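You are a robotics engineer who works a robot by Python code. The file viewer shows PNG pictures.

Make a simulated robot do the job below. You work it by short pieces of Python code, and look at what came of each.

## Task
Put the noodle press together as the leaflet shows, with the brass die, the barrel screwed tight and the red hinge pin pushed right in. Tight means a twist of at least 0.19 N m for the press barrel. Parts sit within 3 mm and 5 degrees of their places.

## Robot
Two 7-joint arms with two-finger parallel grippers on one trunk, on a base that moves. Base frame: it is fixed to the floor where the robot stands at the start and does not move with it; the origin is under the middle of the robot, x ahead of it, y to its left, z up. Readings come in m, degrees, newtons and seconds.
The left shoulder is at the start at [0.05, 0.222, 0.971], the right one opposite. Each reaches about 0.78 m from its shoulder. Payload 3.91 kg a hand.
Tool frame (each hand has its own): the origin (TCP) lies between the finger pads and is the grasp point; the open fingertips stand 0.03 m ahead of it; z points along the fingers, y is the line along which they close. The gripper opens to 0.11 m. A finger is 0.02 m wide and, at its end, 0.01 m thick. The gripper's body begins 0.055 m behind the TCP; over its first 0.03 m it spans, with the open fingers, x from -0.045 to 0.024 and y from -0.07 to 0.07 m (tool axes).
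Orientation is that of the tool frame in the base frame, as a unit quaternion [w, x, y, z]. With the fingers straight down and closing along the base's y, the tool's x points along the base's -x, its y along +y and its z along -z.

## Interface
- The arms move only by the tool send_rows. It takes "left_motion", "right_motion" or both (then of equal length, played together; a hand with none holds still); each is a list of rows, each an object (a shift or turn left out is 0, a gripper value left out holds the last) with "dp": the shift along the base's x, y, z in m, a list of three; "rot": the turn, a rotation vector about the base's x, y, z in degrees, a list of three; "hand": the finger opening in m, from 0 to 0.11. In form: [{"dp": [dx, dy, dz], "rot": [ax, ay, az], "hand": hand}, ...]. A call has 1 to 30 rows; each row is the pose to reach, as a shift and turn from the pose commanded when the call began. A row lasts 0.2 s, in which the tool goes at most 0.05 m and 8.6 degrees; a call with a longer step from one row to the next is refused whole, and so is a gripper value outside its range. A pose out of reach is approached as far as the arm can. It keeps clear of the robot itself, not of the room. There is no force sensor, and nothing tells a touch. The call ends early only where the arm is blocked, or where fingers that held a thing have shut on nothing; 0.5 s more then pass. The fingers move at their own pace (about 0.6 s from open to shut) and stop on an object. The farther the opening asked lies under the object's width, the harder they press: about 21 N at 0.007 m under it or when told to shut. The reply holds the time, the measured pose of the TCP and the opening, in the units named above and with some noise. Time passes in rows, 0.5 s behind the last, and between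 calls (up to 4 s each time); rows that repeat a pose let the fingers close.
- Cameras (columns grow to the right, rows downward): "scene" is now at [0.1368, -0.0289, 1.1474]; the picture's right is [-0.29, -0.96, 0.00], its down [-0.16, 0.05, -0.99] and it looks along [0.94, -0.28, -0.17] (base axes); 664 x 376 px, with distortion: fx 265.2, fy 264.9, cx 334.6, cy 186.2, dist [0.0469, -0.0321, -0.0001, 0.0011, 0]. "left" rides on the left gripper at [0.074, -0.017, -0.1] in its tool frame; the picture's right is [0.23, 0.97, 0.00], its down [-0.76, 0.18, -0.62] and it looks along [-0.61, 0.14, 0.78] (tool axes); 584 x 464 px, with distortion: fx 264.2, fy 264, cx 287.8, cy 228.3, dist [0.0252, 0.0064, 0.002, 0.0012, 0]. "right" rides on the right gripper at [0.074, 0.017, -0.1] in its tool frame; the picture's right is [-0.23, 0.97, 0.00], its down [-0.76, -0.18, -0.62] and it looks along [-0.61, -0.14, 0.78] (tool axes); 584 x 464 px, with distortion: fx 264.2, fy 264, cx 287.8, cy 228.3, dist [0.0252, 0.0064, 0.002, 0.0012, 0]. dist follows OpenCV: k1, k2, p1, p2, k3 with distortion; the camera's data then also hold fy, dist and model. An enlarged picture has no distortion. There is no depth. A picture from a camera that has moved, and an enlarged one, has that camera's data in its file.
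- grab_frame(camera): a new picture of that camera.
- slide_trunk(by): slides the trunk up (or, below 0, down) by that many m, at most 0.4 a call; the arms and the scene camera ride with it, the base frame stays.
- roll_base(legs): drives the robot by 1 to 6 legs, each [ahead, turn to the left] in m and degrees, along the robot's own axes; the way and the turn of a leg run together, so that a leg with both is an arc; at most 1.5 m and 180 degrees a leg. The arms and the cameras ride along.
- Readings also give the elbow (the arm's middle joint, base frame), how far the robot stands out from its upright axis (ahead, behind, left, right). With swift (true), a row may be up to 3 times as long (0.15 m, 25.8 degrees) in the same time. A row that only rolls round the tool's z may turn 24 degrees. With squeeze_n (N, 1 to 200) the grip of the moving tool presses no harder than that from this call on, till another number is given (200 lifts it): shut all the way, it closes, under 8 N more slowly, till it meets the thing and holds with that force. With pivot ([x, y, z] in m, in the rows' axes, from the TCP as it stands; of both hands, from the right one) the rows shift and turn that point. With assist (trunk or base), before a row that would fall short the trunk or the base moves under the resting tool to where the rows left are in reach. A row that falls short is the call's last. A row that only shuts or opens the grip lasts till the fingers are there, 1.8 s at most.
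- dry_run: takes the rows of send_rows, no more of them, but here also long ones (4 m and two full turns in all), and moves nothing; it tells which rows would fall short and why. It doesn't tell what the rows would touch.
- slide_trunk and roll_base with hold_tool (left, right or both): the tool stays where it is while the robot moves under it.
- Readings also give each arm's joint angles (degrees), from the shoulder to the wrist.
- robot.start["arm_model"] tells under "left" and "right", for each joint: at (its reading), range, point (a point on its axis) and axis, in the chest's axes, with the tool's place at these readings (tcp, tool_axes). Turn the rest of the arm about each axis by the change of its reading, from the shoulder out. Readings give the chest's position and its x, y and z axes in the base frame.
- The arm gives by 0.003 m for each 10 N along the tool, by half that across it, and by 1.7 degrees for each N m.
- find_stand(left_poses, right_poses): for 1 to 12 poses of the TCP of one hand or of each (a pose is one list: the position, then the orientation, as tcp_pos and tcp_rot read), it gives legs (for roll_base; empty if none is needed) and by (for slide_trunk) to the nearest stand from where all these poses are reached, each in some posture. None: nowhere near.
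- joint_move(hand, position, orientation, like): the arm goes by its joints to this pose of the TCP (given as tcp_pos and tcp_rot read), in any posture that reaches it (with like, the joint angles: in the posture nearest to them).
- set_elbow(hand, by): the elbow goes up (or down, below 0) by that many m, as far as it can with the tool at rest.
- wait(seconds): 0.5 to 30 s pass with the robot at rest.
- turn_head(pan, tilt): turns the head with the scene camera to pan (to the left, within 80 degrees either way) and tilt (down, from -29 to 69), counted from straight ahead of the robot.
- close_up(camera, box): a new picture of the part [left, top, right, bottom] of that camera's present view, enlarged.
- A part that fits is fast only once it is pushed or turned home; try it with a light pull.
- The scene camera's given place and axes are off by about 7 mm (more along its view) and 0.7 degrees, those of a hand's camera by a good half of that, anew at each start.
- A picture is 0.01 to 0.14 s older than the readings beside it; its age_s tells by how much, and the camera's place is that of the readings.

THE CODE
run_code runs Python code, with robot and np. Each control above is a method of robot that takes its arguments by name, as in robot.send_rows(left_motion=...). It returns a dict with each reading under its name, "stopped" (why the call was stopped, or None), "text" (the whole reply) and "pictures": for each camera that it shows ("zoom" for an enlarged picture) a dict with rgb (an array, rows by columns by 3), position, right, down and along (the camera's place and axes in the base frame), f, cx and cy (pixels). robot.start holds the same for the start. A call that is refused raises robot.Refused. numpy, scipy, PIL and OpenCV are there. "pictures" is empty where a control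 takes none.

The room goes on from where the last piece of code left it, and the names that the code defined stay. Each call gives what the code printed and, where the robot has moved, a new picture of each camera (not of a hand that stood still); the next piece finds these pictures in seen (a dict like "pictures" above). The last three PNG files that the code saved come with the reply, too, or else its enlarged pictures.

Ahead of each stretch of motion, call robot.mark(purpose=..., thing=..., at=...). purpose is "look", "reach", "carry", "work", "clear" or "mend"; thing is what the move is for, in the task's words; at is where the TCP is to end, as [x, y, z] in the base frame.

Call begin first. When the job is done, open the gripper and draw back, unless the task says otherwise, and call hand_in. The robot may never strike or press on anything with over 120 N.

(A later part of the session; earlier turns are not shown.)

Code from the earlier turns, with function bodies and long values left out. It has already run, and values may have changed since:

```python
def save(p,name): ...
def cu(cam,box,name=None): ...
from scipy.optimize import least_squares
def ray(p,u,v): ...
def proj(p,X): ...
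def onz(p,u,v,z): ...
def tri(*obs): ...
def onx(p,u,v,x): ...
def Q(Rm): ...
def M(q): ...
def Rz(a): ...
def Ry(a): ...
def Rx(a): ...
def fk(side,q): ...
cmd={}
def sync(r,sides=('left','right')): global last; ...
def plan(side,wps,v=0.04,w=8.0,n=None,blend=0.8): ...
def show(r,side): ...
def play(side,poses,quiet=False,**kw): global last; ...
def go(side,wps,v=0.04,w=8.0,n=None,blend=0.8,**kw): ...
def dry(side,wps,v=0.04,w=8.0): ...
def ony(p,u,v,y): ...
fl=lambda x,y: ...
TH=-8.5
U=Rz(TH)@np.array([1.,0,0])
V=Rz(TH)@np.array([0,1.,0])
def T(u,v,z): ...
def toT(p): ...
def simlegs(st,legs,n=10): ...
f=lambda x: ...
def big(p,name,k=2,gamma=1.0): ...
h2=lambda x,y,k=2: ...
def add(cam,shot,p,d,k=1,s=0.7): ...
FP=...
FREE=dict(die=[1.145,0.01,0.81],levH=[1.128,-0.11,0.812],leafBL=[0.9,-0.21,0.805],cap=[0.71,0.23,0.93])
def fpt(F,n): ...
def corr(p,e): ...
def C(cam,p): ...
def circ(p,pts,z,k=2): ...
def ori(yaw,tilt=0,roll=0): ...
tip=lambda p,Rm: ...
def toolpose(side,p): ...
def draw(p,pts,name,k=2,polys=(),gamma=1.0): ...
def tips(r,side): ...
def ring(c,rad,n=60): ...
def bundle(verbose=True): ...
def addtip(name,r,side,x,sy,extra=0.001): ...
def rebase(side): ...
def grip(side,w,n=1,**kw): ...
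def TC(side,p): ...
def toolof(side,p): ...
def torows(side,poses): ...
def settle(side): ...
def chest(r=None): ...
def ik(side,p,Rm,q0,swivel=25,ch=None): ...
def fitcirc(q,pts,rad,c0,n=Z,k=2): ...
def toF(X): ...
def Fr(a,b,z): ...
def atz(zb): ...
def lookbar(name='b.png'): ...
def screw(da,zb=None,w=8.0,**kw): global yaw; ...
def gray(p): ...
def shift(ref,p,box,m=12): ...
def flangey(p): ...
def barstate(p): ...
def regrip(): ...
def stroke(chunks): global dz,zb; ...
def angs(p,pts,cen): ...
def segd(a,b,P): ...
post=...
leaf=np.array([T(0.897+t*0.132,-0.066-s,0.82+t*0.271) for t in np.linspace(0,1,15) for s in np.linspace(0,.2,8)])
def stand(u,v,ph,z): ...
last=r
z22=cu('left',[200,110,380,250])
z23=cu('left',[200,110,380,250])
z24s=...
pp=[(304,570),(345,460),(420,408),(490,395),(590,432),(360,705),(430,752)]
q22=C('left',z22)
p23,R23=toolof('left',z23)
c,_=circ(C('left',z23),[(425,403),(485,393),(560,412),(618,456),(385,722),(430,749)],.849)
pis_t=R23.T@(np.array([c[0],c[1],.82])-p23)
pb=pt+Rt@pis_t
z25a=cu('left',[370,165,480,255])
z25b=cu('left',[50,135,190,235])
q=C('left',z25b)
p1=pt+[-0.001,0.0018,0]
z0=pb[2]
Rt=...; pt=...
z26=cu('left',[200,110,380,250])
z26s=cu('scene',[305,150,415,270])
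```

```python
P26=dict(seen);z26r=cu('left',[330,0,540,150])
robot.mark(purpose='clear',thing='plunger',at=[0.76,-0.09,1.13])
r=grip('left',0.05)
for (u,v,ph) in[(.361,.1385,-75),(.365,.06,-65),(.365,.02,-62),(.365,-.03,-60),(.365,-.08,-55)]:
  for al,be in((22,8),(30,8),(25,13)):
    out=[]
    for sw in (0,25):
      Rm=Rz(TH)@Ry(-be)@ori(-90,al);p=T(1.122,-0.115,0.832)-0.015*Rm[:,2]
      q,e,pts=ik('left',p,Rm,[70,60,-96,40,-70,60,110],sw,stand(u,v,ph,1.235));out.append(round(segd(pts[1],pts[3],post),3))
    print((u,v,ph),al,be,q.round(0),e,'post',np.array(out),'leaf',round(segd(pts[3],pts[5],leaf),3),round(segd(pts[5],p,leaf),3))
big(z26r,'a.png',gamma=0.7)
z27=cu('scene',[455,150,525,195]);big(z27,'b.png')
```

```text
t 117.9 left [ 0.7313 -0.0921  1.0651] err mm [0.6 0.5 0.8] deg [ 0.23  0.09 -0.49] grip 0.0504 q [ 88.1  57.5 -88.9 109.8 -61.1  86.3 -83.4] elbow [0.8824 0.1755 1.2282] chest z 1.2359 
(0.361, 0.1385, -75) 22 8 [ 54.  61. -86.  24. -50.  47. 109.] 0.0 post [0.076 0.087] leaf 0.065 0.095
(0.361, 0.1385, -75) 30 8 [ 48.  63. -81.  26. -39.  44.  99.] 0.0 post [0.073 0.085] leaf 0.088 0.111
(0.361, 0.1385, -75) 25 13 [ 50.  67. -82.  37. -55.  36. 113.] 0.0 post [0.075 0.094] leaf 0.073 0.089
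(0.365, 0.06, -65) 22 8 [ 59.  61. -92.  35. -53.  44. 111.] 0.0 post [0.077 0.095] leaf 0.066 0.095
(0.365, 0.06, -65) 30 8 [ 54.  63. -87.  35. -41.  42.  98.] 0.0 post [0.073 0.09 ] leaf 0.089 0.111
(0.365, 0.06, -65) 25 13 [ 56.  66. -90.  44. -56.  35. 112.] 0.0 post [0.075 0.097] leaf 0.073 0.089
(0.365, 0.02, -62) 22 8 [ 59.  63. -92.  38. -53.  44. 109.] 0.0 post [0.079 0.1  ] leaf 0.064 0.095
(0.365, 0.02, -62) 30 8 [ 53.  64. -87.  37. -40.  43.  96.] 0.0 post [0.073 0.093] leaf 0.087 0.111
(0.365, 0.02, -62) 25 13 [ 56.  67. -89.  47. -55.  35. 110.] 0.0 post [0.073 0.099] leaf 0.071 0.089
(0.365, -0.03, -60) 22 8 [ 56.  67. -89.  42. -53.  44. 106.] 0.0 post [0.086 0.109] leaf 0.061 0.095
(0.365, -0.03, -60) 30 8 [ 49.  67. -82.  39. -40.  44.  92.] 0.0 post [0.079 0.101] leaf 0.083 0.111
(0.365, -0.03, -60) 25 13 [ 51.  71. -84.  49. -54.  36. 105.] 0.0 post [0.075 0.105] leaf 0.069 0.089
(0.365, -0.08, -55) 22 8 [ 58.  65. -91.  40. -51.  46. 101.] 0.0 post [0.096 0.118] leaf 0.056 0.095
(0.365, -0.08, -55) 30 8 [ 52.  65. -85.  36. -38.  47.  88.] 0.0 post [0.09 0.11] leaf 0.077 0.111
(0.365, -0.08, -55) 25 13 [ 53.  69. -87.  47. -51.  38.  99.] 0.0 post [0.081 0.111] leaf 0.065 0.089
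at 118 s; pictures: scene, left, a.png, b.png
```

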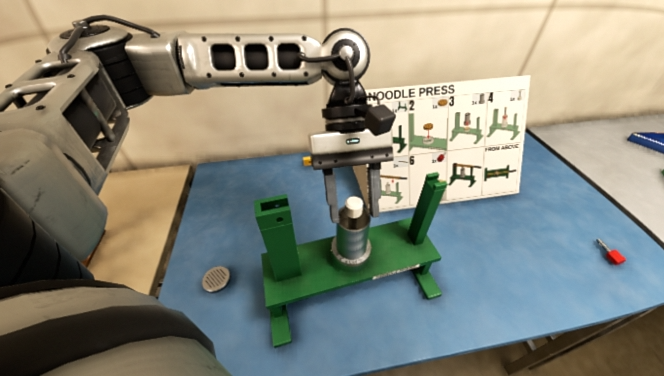

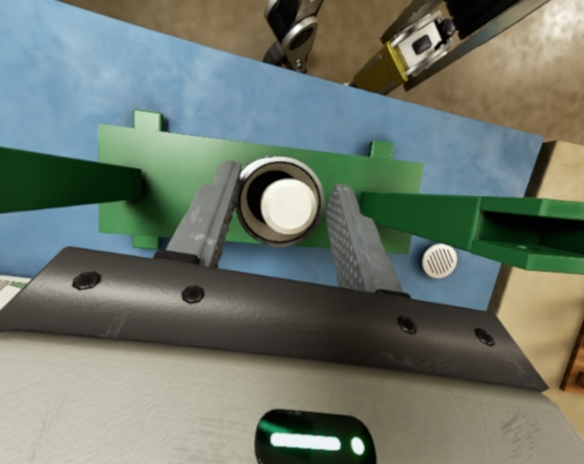

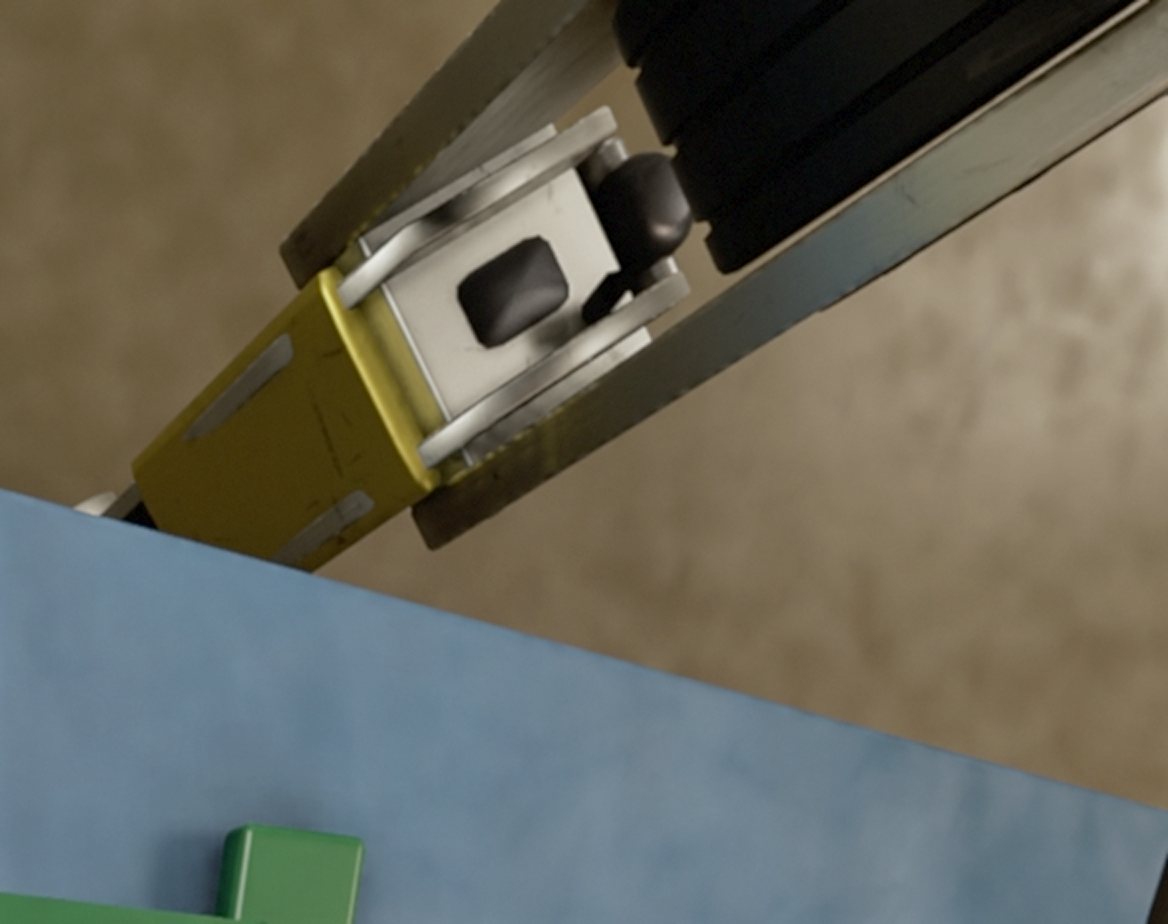

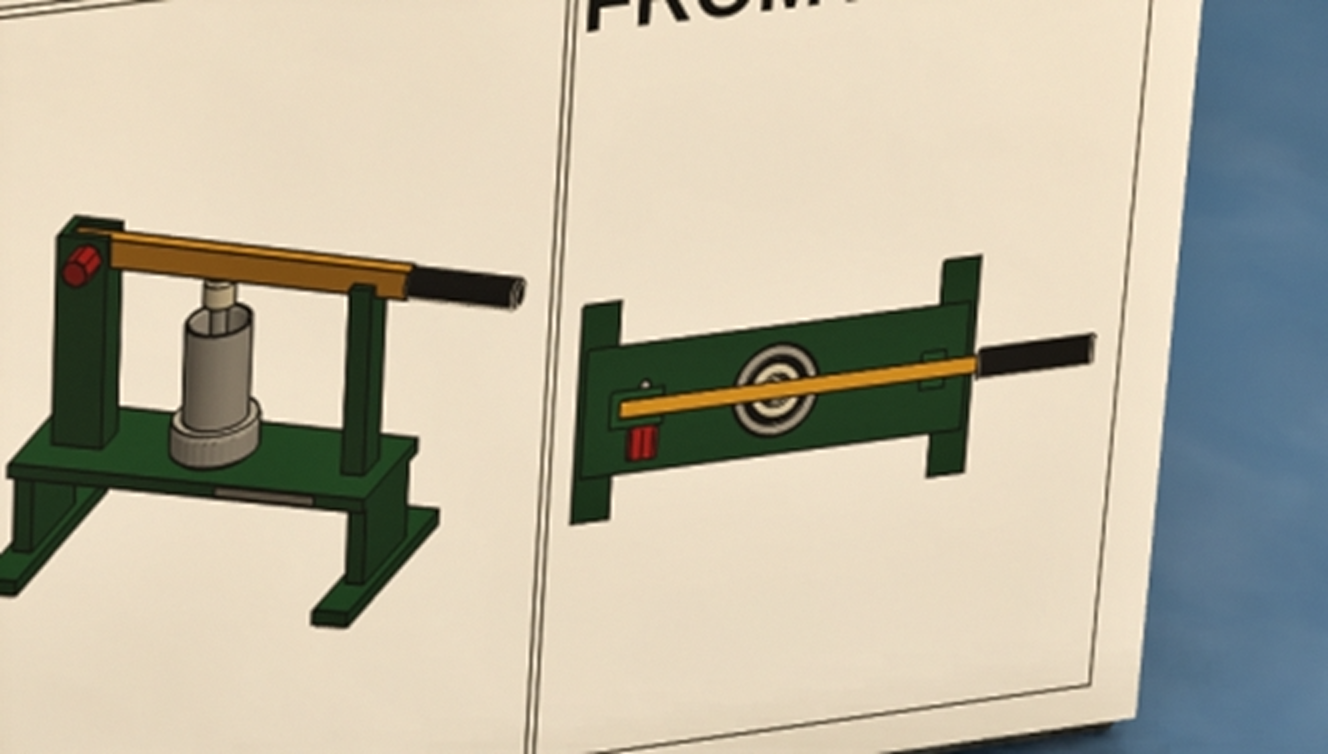

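```python
c,A=chest();q=C('left',z26r)
def rob(uv,y):
    o,d=ray(q,*h2(*uv));o=A.T@(o-c*[1,1,0]);d=A.T@d;return o+d*(y-o[1])/d[1]
for y in(.16,.17,.18): print(y,rob((433,548),y),rob((280,246),.24-y),rob((820,310),y),rob((1040,180),y))
st=last['robot x, y, heading'];goal=T(0.365,-0.03,0);hd=TH-60
def mk(x): return [[0.03,float(x[0])],[float(x[1]),0.],[0.06,float(hd-st[2]-x[0])]]
x=least_squares(lambda x:simlegs(st,mk(x))[-1,:2]-goal[:2],[-50,.1]).x;legs=mk(x);print(legs)
for X,Y,h in simlegs(st,legs,4):
    c=np.array([X,Y,0]);print(toT(c),round(h-TH,1),[round(float(toT(c+Rz(h)@np.array(k))[0]),3) for k in ([.08,.175,0],[-.293,.17,0])])
```

```text
0.16 [0.3019 0.16   1.1135] [0.0746 0.08   0.7681] [0.3047 0.16   1.1408] [0.3087 0.16   1.152 ]
0.17 [0.005  0.17   0.6629] [0.039 0.07  0.714] [0.0241 0.17   0.8489] [0.0514 0.17   0.925 ]
0.18 [-0.2919  0.18    0.2124] [0.0035 0.06   0.66  ] [-0.2565  0.18    0.557 ] [-0.206  0.18   0.698]
[[0.03, -55.440139816491765], [0.08313508971027929, 0.0], [0.06, 40.64013981649177]]
[0.3666 0.1313 0.    ] -59.1 [0.558, 0.362]
[0.3697 0.1244 0.    ] -72.9 [0.56, 0.446]
[0.371  0.1171 0.    ] -86.8 [0.55, 0.524]
[0.3705 0.1096 0.    ] -100.6 [0.528, 0.592]
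[0.3666 0.0891 0.    ] -100.6 [0.524, 0.588]
[0.3628 0.0687 0.    ] -100.6 [0.52, 0.584]
[0.359  0.0483 0.    ] -100.6 [0.516, 0.58]
[0.3551 0.0279 0.    ] -100.6 [0.512, 0.576]
[0.3537 0.0129 0.    ] -90.5 [0.528, 0.526]
[ 0.3549 -0.002   0.    ] -80.3 [0.541, 0.473]
[ 0.3587 -0.0165  0.    ] -70.2 [0.55, 0.419]
[ 0.365  -0.0301  0.    ] -60.0 [0.557, 0.366]
at 118 s; pictures: none, as the robot has not moved
```

```python
p=cmd['left'][0]
r=go('left',[(p+[0.02,-0.002,0.04],None,0.05,0.025),([0.81,-0.06,1.18],ori(25,-27),0.05)],blend=1.0)
robot.mark(purpose='reach',thing='lever',at=[float(x) for x in T(1.12,-0.112,0.856)])
r=robot.roll_base(legs=[[0.0,-43.0],[0.13,0.0],[0.04,28.0]]);last=r;rebase('left');rebase('right')
print(r['text']);print(toT(np.array(r['chest position'])),r['robot x, y, heading'][2]-TH)
```

```text
t 119.7 left [ 0.8093 -0.059   1.1826] err mm [-0.7  1.   2.6] deg [ 0.19  0.15 -0.36] grip 0.0504 q [100.6  71.5 -80.3 107.3 -56.2  94.8 -59.2] elbow [0.8709 0.2483 1.2595] chest z 1.236 
t: 124.6
left_tcp_pos: [0.7538, -0.3296, 1.18]
left_tcp_rot: [-0.233, -0.094, 0.968, -0.022]
left_grip_width: 0.0504
left_joint angles: [100.5, 71.5, -80.2, 107.5, -56.3, 94.6, -58.8]
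left_elbow: [0.8917, -0.0436, 1.2595]
right_tcp_pos: [0.3054, -0.4216, 1.421]
right_tcp_rot: [-0.001, 0.556, 0.831, 0.0]
right_grip_width: 0.1095
right_joint angles: [163.9, 36.5, -113.3, 89.0, -32.2, 115.3, -126.4]
right_elbow: [0.0623, -0.352, 1.4726]
trunk travel left (down, up): [-0.478, 0.005]
robot x, y, heading: [0.37, -0.0843, -67.3]
stands out: [0.44, 0.293, 0.562, 0.456]
chest position: [0.3687, -0.0867, 1.2355]
chest axes: [[0.3822, -0.9241, 0.0001], [0.9241, 0.3822, -0.0001], [0.0, 0.0001, 1.0]]
head pan, tilt: [34.9, 45.0]
[ 0.3775 -0.0313  1.2355] -58.8
at 125 s; pictures: scene, right, left
```

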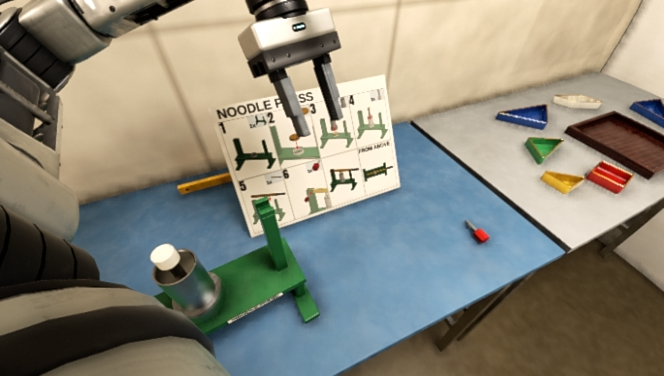

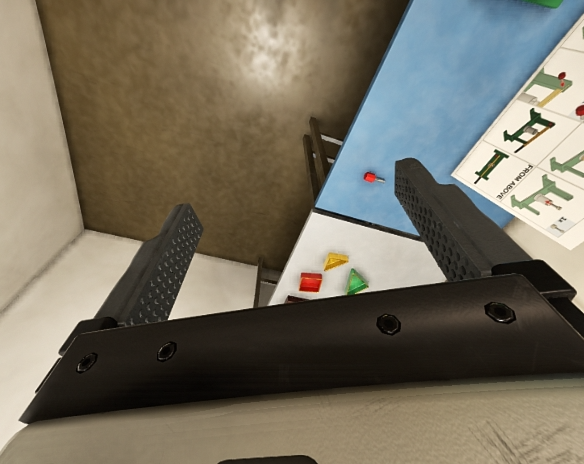

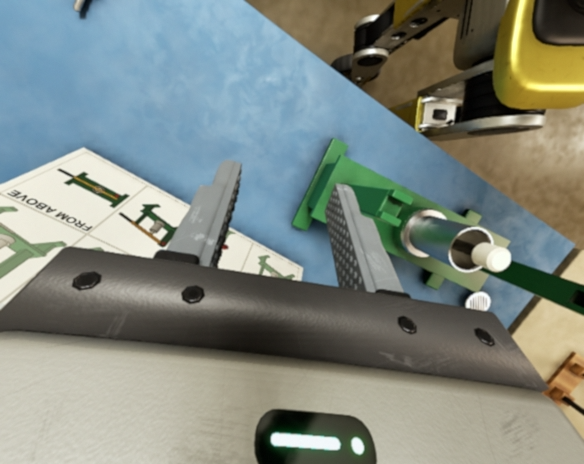

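```python
P28=dict(seen);z28=cu('scene',[450,205,505,255]);z28r=cu('right',[350,160,400,195])
leaf=np.array([T(0.897+t*0.132+d,-0.066-s,0.82+t*0.271) for t in np.linspace(0,1,40) for s in np.linspace(0,.42,40) for d in(0,0.005)])
BOX=[([-.024,-.062,-.115],[.024,.062,-.055]),([-.047,-.022,-.12],[0,.022,-.055]),([.05,-.045,-.145],[.11,.01,-.085]),([-.04,-.04,-.22],[.04,.04,-.115]),([-.012,-.04,-.055],[.012,.04,.03])]
def clear(p,Rm,P):
    X=(P-p)@Rm;return min(np.linalg.norm(np.maximum(0,np.maximum(np.array(a)-X,X-np.array(b))),axis=1).min() for a,b in BOX)
import itertools
def umax(p,Rm): return max((p+Rm@np.array(c))@U for a,b in BOX for c in itertools.product(*zip(a,b)))
def check(poses,sw=10):
    q=np.array(last['left_joint angles'])
    for p,Rm,h in poses[::2]+poses[-1:]:
        q,e,pts=ik('left',p,Rm,q,sw)
        print(toT(p).round(3),q.round(0),e,'hand-leaf %.3f umax %.3f fore-leaf %.3f arm-post %.3f'%(clear(p,Rm,leaf),umax(p,Rm),segd(pts[3],pts[5],leaf),segd(pts[1],pts[3],post)))
Rl=Rz(TH)@Ry(-6)@ori(90,-27);pl=T(1.1215,-0.122,0.8295)-0.03*Rl[:,2]
wp=[(T(0.97,0.03,1.14),Rz(TH)@Ry(-3)@ori(75,-27),0.045),(T(1.105,0.005,0.99),Rl,0.045),(T(1.113,-0.06,0.93),Rl,0.045,0.025)]
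check(plan('left',wp+[(pl,Rl,0.036)],blend=1.5))
d=dry('left',wp+[(pl,Rl,0.036)])
```

```text
[ 0.805 -0.199  1.177] [ 152.   69. -142.  109.  -45.   81.  -69.] 0.0 hand-leaf 0.191 umax 0.945 fore-leaf 0.293 arm-post 0.177
[ 0.85  -0.136  1.167] [ 197.   72. -190.  112.  -47.   79.  -68.] 0.0 hand-leaf 0.154 umax 0.980 fore-leaf 0.271 arm-post 0.174
[ 0.895 -0.074  1.157] [ 226.   66. -223.  111.  -49.   78.  -69.] 0.0 hand-leaf 0.108 umax 1.006 fore-leaf 0.258 arm-post 0.174
[ 0.94  -0.012  1.146] [ 239.   60. -239.  106.  -51.   77.  -69.] 0.0 hand-leaf 0.067 umax 1.025 fore-leaf 0.269 arm-post 0.175
[0.988 0.021 1.117] [ 244.   61. -249.   98.  -55.   73.  -68.] 0.0 hand-leaf 0.055 umax 1.060 fore-leaf 0.262 arm-post 0.170
[1.039 0.017 1.063] [ 251.   69. -260.   89.  -60.   67.  -68.] 0.0 hand-leaf 0.062 umax 1.103 fore-leaf 0.221 arm-post 0.156
[1.086 0.005 1.008] [ 267.   78. -280.   76.  -64.   61.  -69.] 0.0 hand-leaf 0.051 umax 1.146 fore-leaf 0.184 arm-post 0.140
[ 1.108 -0.021  0.967] [ 310.   84. -324.   68.  -65.   57.  -69.] 0.0 hand-leaf 0.050 umax 1.166 fore-leaf 0.150 arm-post 0.125
[ 1.113 -0.057  0.928] [ 370.   82. -387.   63.  -66.   53.  -68.] 0.0 hand-leaf 0.049 umax 1.170 fore-leaf 0.113 arm-post 0.113
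[ 1.117 -0.098  0.872] [ 396.   72. -415.   52.  -66.   49.  -71.] 0.0 hand-leaf 0.040 umax 1.175 fore-leaf 0.086 arm-post 0.098
[ 1.119 -0.108  0.856] [ 399.   68. -419.   47.  -64.   48.  -73.] 0.0 hand-leaf 0.039 umax 1.176 fore-leaf 0.079 arm-post 0.095
every row is in reach
at 125 s; pictures: scene, 273_zoom.png, 274_zoom.png
```

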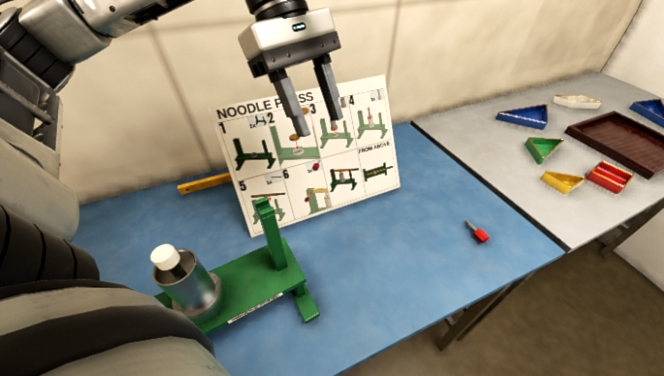

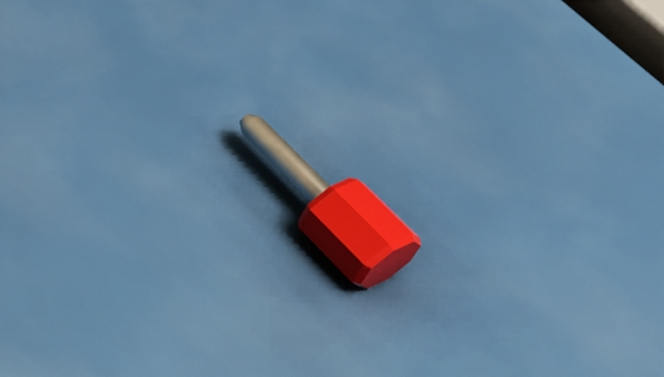

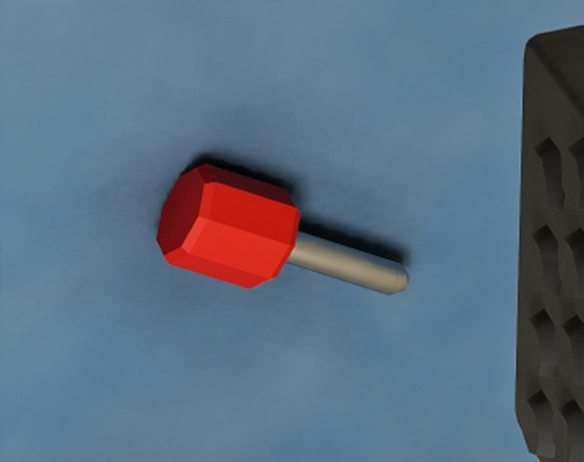

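```python
def armclear():
    c,A=chest();pts=fk('left',last['left_joint angles'])[2]@A.T+c
    print('  arm-post %.3f fore-leaf %.3f'%(segd(pts[1],pts[3],post),segd(pts[3],pts[5],leaf)),toT(pts[3]))
r=go('left',[wp[0],(T(1.095,0.003,1.0),Rl,0.045)],blend=1.5,v=0.038);armclear()
pt,Rt=settle('left')
```

```text
t 128.4 left [ 1.0823 -0.1589  1.0013] err mm [-1.1 -0.   1.3] deg [-0.05  0.17 -0.13] grip 0.0443 q [  98.1  101.3 -109.1   74.9  -66.    60.8  -66.9] elbow [0.8509 0.1014 1.2236] chest z 1.2368 
  arm-post 0.135 fore-leaf 0.179 [0.8289 0.2253 1.2248]
  at rest [ 1.0819 -0.1579  1.0006] err mm [-1.5  1.   0.6] deg [-0.15  0.11 -0.13]
at 128 s; pictures: scene, left
```

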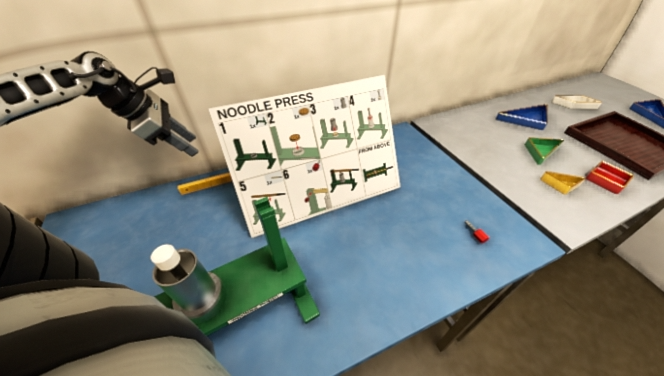

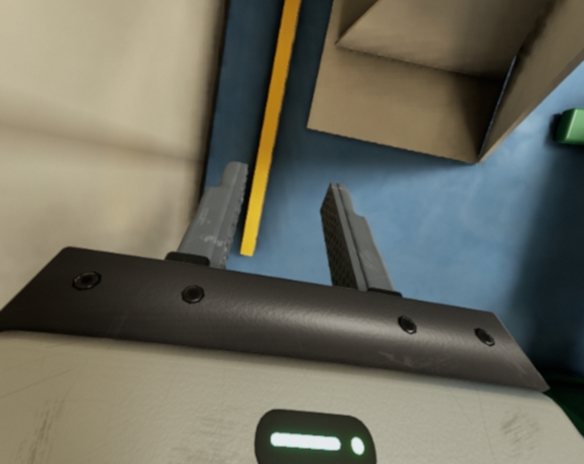

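```python
P29=dict(seen);q=C('left',P29['left'])
for n,uv,z in[('strut back',(337,45),.823),('strut front',(502,78),.823),('plate',(307,128),.823),('leafBL',(477,163),.823),('lev end F',(254,257),.844),('lev end B',(241,255),.844),('lev F',(299,1),.844),('lev B',(285,1),.844),('edge',(215,100),.82)]: print(n,toT(onz(q,*uv,z)))
def onv(p,u,v,val):
    o,d=ray(p,u,v);return o+d*(val-o@V)/(d@V)
sv=toT(onz(q,337,45,.823))[1];print('hyp',toT(onv(q,378,0,sv)))
z29=cu('left',[150,0,400,270]);big(z29,'a.png',gamma=0.7)
# wall seam: vertical line seen by both cameras
o1,d1=ray(q,100,147);o2,d2=ray(C('scene',P29['scene']),172,50)
t=np.linalg.solve(np.array([d1[:2],-d2[:2]]).T,(o2-o1)[:2]);print('wall',toT(o1+t[0]*d1),toT(o1),toT(d1),toT(o2),toT(d2))
```

```text
strut back [ 1.0737 -0.1569  0.823 ]
strut front [ 0.9007 -0.1588  0.823 ]
plate [ 1.0864 -0.0731  0.823 ]
leafBL [ 0.8958 -0.0736  0.823 ]
lev end F [1.1157 0.0748 0.844 ]
lev end B [1.1302 0.0753 0.844 ]
lev F [ 1.1181 -0.1746  0.844 ]
lev B [ 1.1307 -0.1721  0.844 ]
edge [ 1.1888 -0.0815  0.82  ]
hyp [ 1.0569 -0.1569  0.8967]
wall [1.6115 0.005  0.3648] [ 1.0976 -0.0168  1.1253] [ 0.5598  0.0238 -0.8283] [ 0.4789 -0.1046  1.3571] [ 0.9587  0.0928 -0.2689]
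at 128 s; pictures: a.png
```

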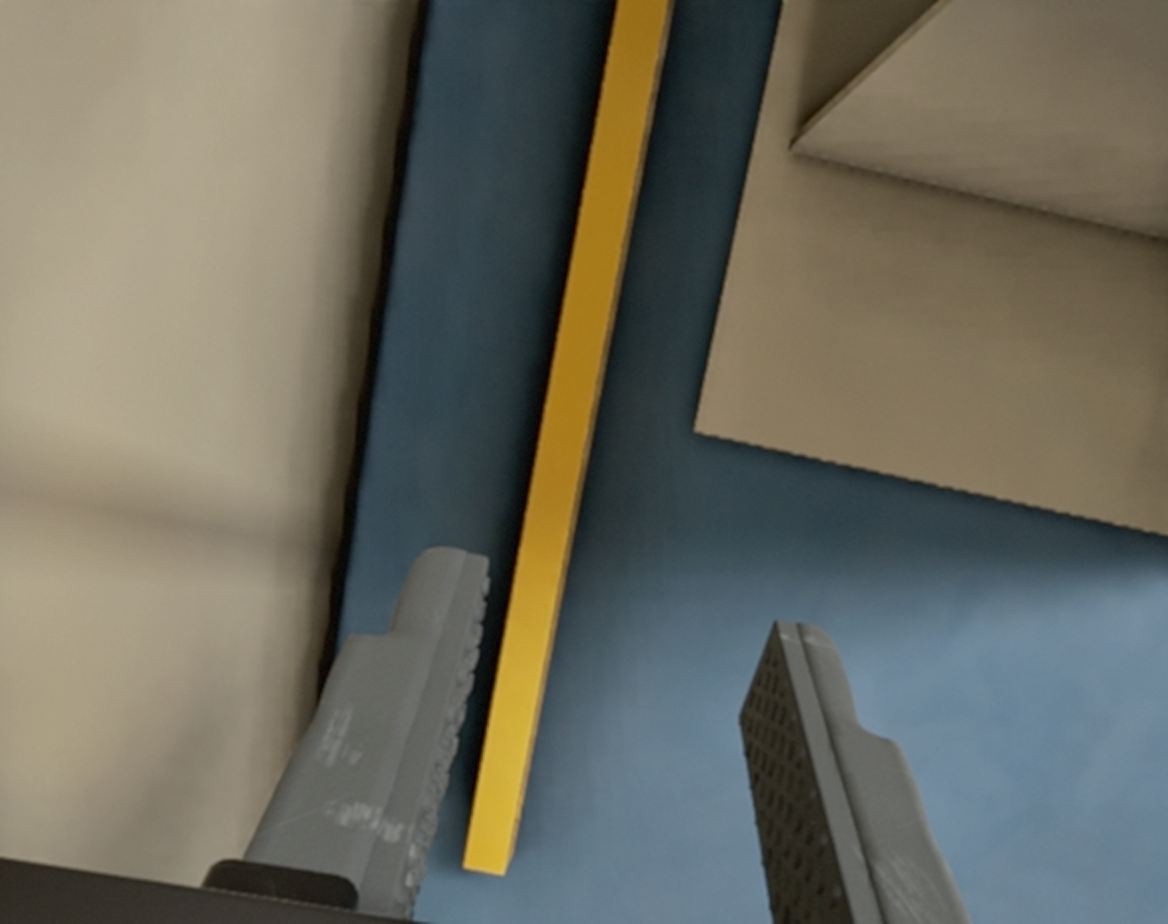

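```python
q=C('left',z29)
print([toT(onz(q,*h2(*uv),.844)) for uv in[(464,868),(505,874),(616,2),(669,2)]])
cmd['left'][0]=(pt+np.array(last['left_tcp_pos']))/2
pl=T(1.1238,-0.122,0.8295)-0.03*Rl[:,2]
r=go('left',[(T(1.115,-0.06,0.935),Rl,0.045),(pl+T(-0.002,0.008,0.028),Rl,0.042,0.02)],v=0.03);armclear()
pt,Rt=settle('left')
z30=cu('left',[150,0,400,270]);big(z30,'a.png',gamma=0.7)
z30s=cu('scene',[130,70,290,215]);big(z30s,'b.png',gamma=0.8)
```

```text
[array([1.1311, 0.0741, 0.844 ]), array([1.118 , 0.0735, 0.844 ]), array([ 1.1313, -0.1723,  0.844 ]), array([ 1.1173, -0.1751,  0.844 ])]
t 130.4 left [ 1.092  -0.2661  0.8847] err mm [ 0.1 -1.4  0.6] deg [-0.05  0.17 -0.13] grip 0.0443 q [  77.6   73.  -118.6   52.4  -34.4   41.2  -80.6] elbow [ 0.8887 -0.0323  1.2039] chest z 1.2368 
  arm-post 0.132 fore-leaf 0.078 [0.8862 0.0989 1.2052]
  at rest [ 1.0904 -0.2652  0.8843] err mm [-1.5 -0.5  0.2] deg [-0.14  0.25 -0.16]
at 130 s; pictures: scene, left, a.png, b.png
```

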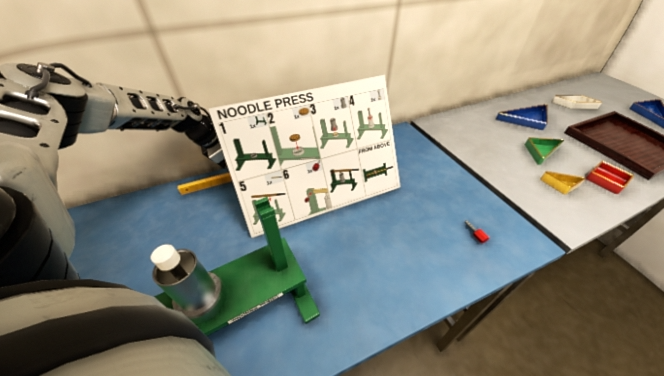

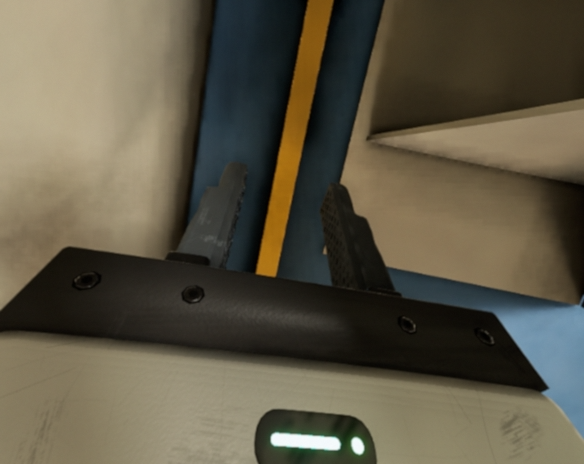

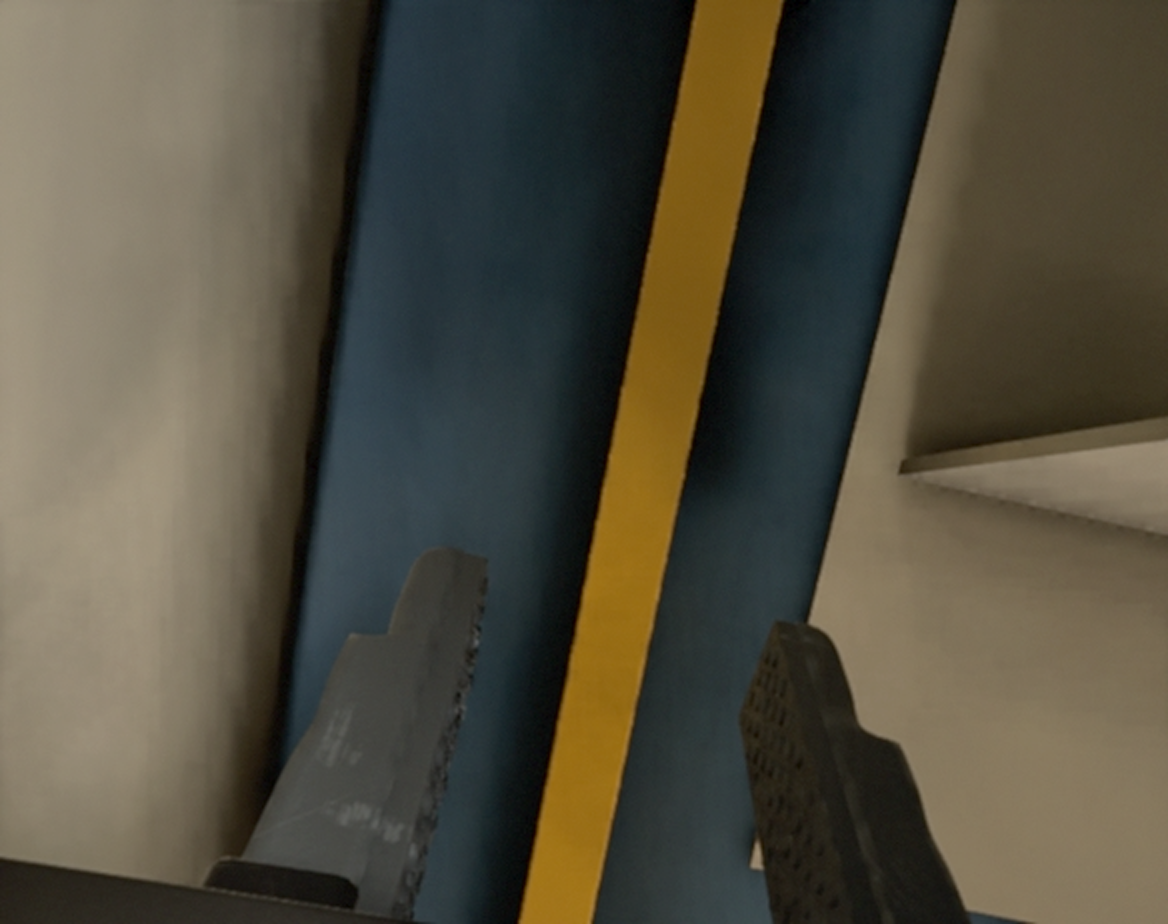

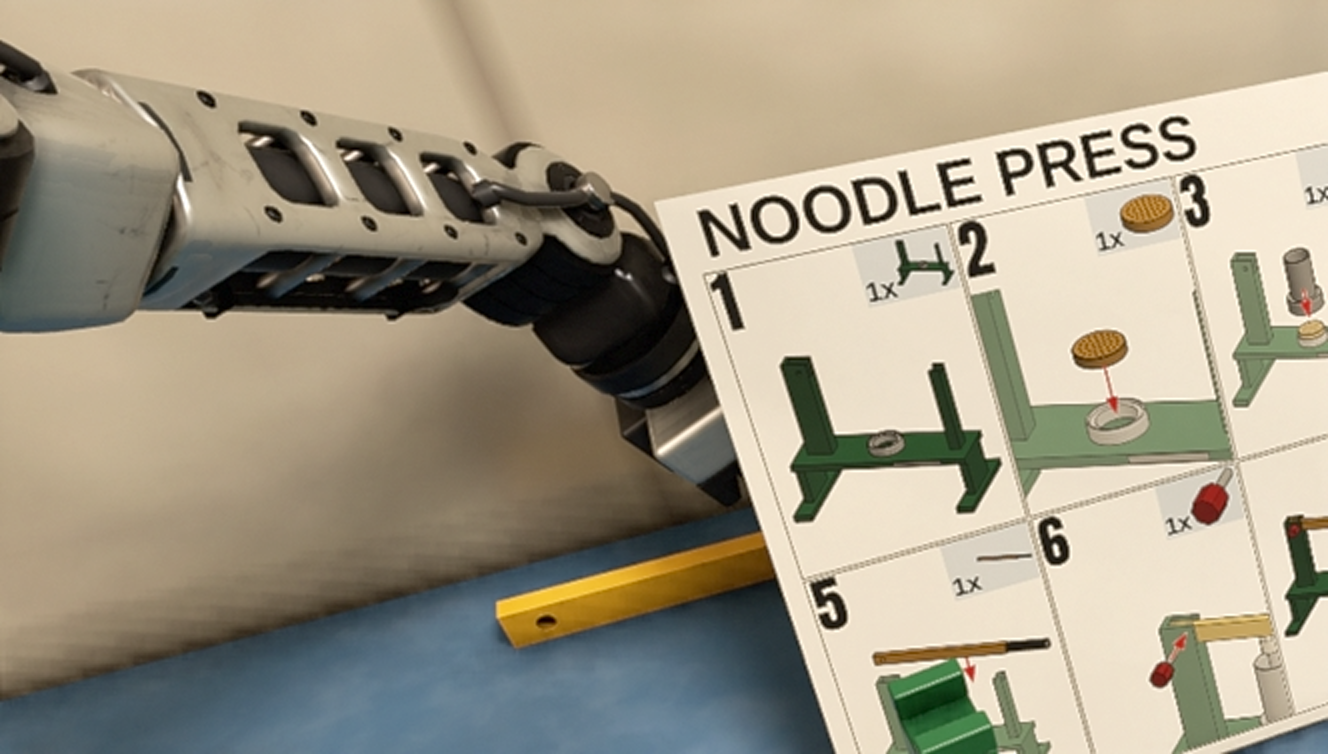

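```python
q=C('left',z30)
E=[toT(onz(q,*h2(*uv),.844)) for uv in[(519,922),(593,922),(695,2),(783,2)]];print(E)
uc=np.mean([e[0] for e in E]);print(uc)
cmd['left'][0]=pt.copy()
pl=T(uc+0.0003,-0.122,0.8295)-0.03*Rl[:,2]+0.0008*Rl[:,1]
r=go('left',[(pl,Rl,0.032)],v=0.012);armclear()
pt,Rt=settle('left')
if abs(pt[2]-pl[2])<0.003:
    r=grip('left',0.0);pt,Rt=settle('left')
z31=cu('left',[150,0,400,270]);big(z31,'a.png',gamma=0.7)
z31s=cu('scene',[160,150,250,210]);big(z31s,'b.png',gamma=0.8)
```

```text
[array([ 1.1295, -0.06  ,  0.844 ]), array([ 1.1158, -0.0627,  0.844 ]), array([ 1.1293, -0.2154,  0.844 ]), array([ 1.1157, -0.2182,  0.844 ])]
1.122560809533135
t 131.5 left [ 1.0928 -0.2741  0.8552] err mm [ 1.8 -1.5 -0.8] deg [-0.13  0.25 -0.15] grip 0.0333 q [  69.8   67.9 -115.4   45.3  -27.8   40.8  -85.7] elbow [ 0.8863 -0.0549  1.1823] chest z 1.2368 
  arm-post 0.126 fore-leaf 0.074 [0.8866 0.0776 1.1843]
  at rest [ 1.0922 -0.2733  0.855 ] err mm [ 1.3 -0.6 -1. ] deg [-0.14  0.29 -0.21]
t 132.1 left [ 1.0928 -0.2742  0.8556] err mm [ 1.8 -1.6 -0.4] deg [-0.2   0.34 -0.17] grip 0.0129 q [  69.9   67.9 -115.4   45.4  -27.8   40.8  -85.7] elbow [ 0.8861 -0.0569  1.1851] chest z 1.2368 
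  at rest [ 1.0923 -0.2732  0.8554] err mm [ 1.3 -0.6 -0.6] deg [-0.18  0.32 -0.16]
at 132 s; pictures: scene, left, a.png, b.png
```

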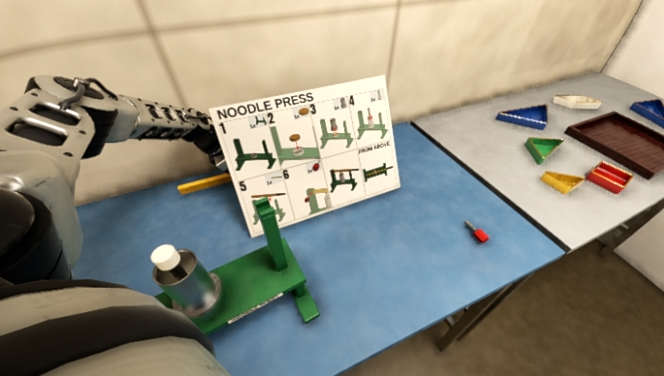

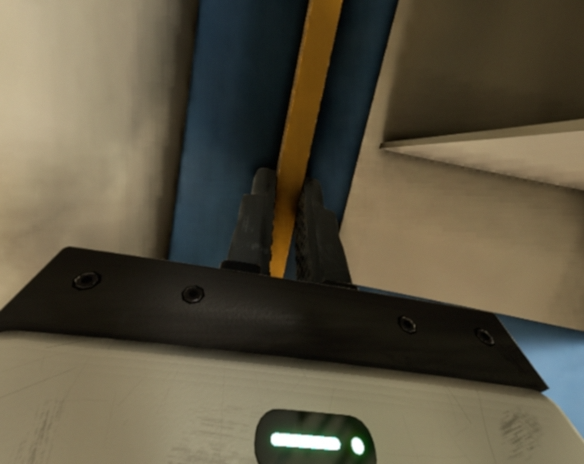

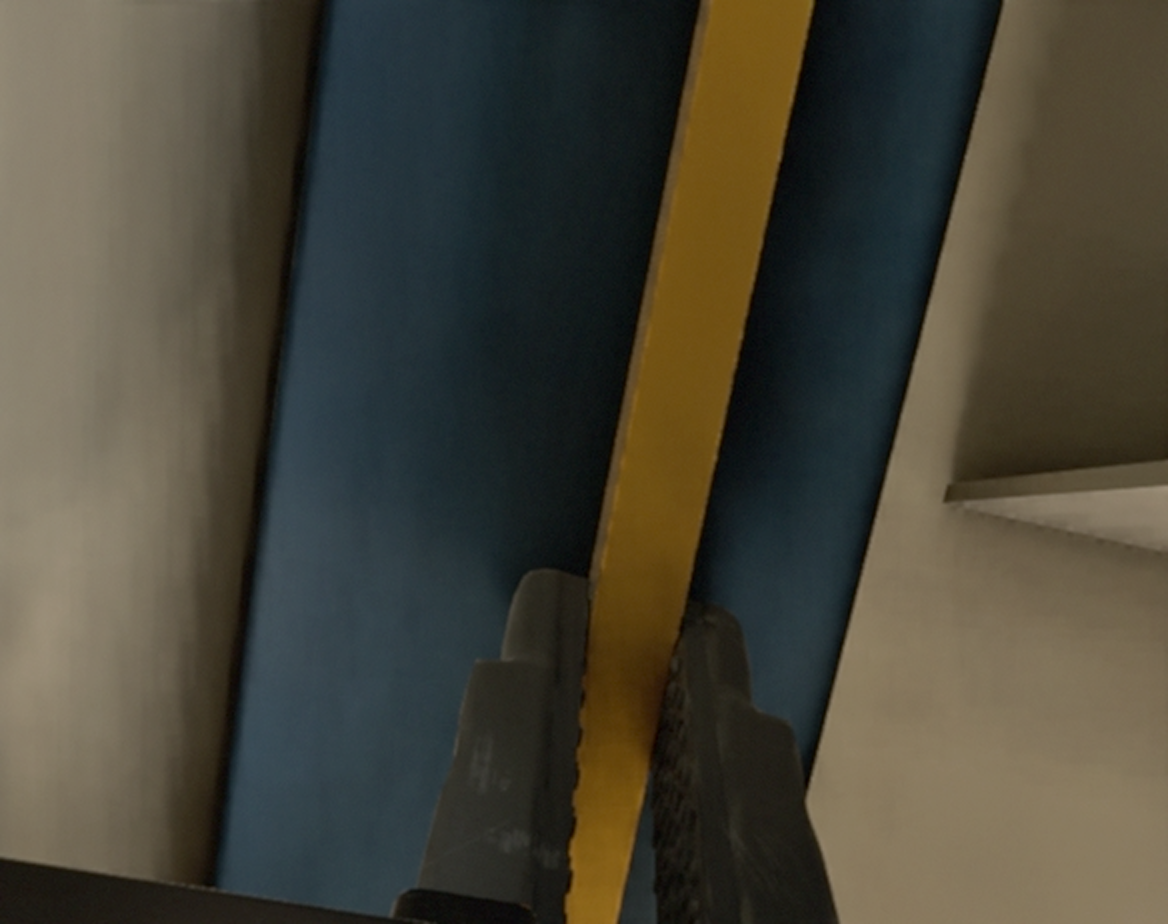

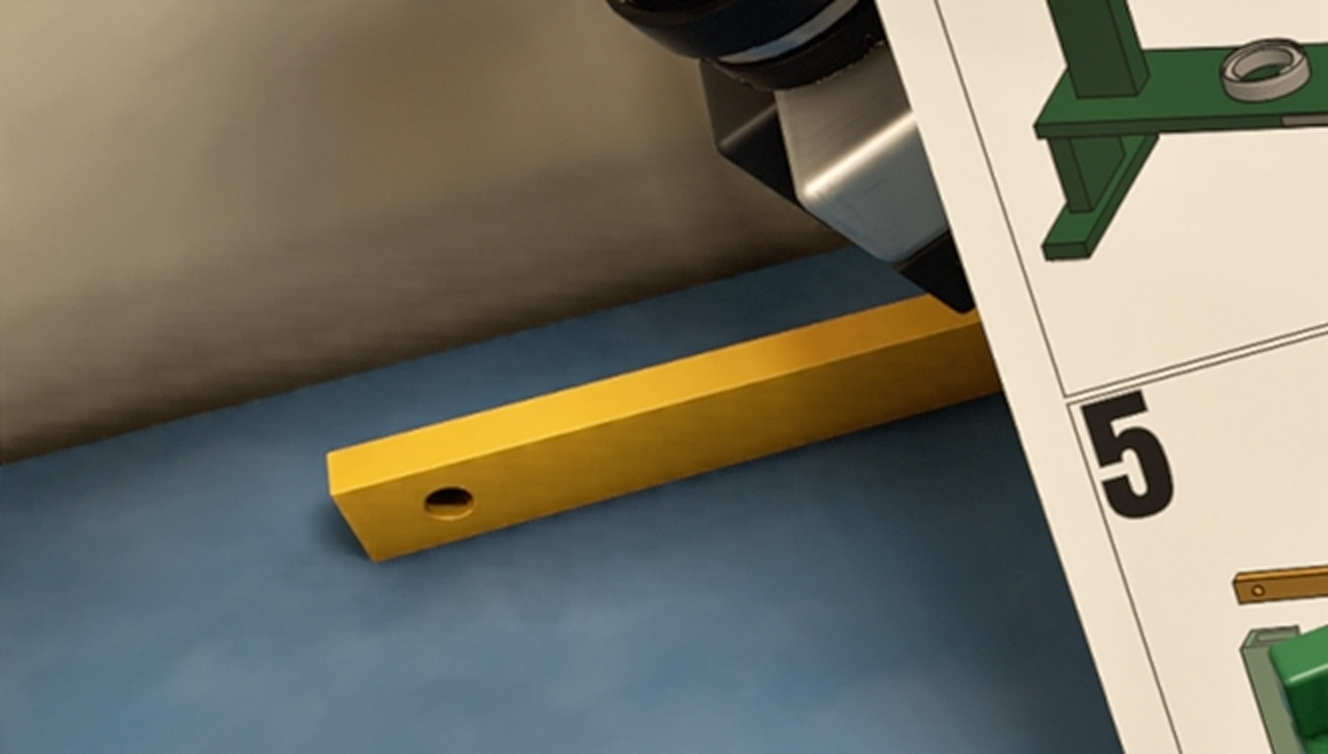

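```python
p31,R31=toolof('left',z31)
robot.mark(purpose='carry',thing='lever',at=[float(x) for x in Fr(0,-0.055,1.103)])
p=cmd['left'][0]
r=go('left',[(p+T(-0.002,0.004,0.015),None,None,0.01),(p+T(-0.006,0.05,0.09),None,None,0.025)]);armclear()
pt,Rt=settle('left')
z32=cu('left',[150,0,400,270]);big(z32,'a.png',gamma=0.7)
z32s=cu('scene',[110,90,270,215]);
hole_t=R31.T@(FREE['levH']-p31)
draw(C('scene',z32s),[pt+Rt@hole_t],'b.png',gamma=0.8)
```

```text
t 134.0 left [ 1.095  -0.2218  0.9459] err mm [ 2.6  0.5 -0.1] deg [0.27 0.07 0.25] grip 0.0129 q [  89.2   86.3 -115.7   63.9  -52.4   48.9  -71.1] elbow [0.8823 0.03   1.2281] chest z 1.236 
  arm-post 0.136 fore-leaf 0.117 [0.8685 0.1604 1.2264]
  at rest [ 1.0947 -0.2205  0.9461] err mm [2.3 1.8 0.1] deg [0.21 0.09 0.16]
at 134 s; pictures: scene, left, a.png, b.png
```

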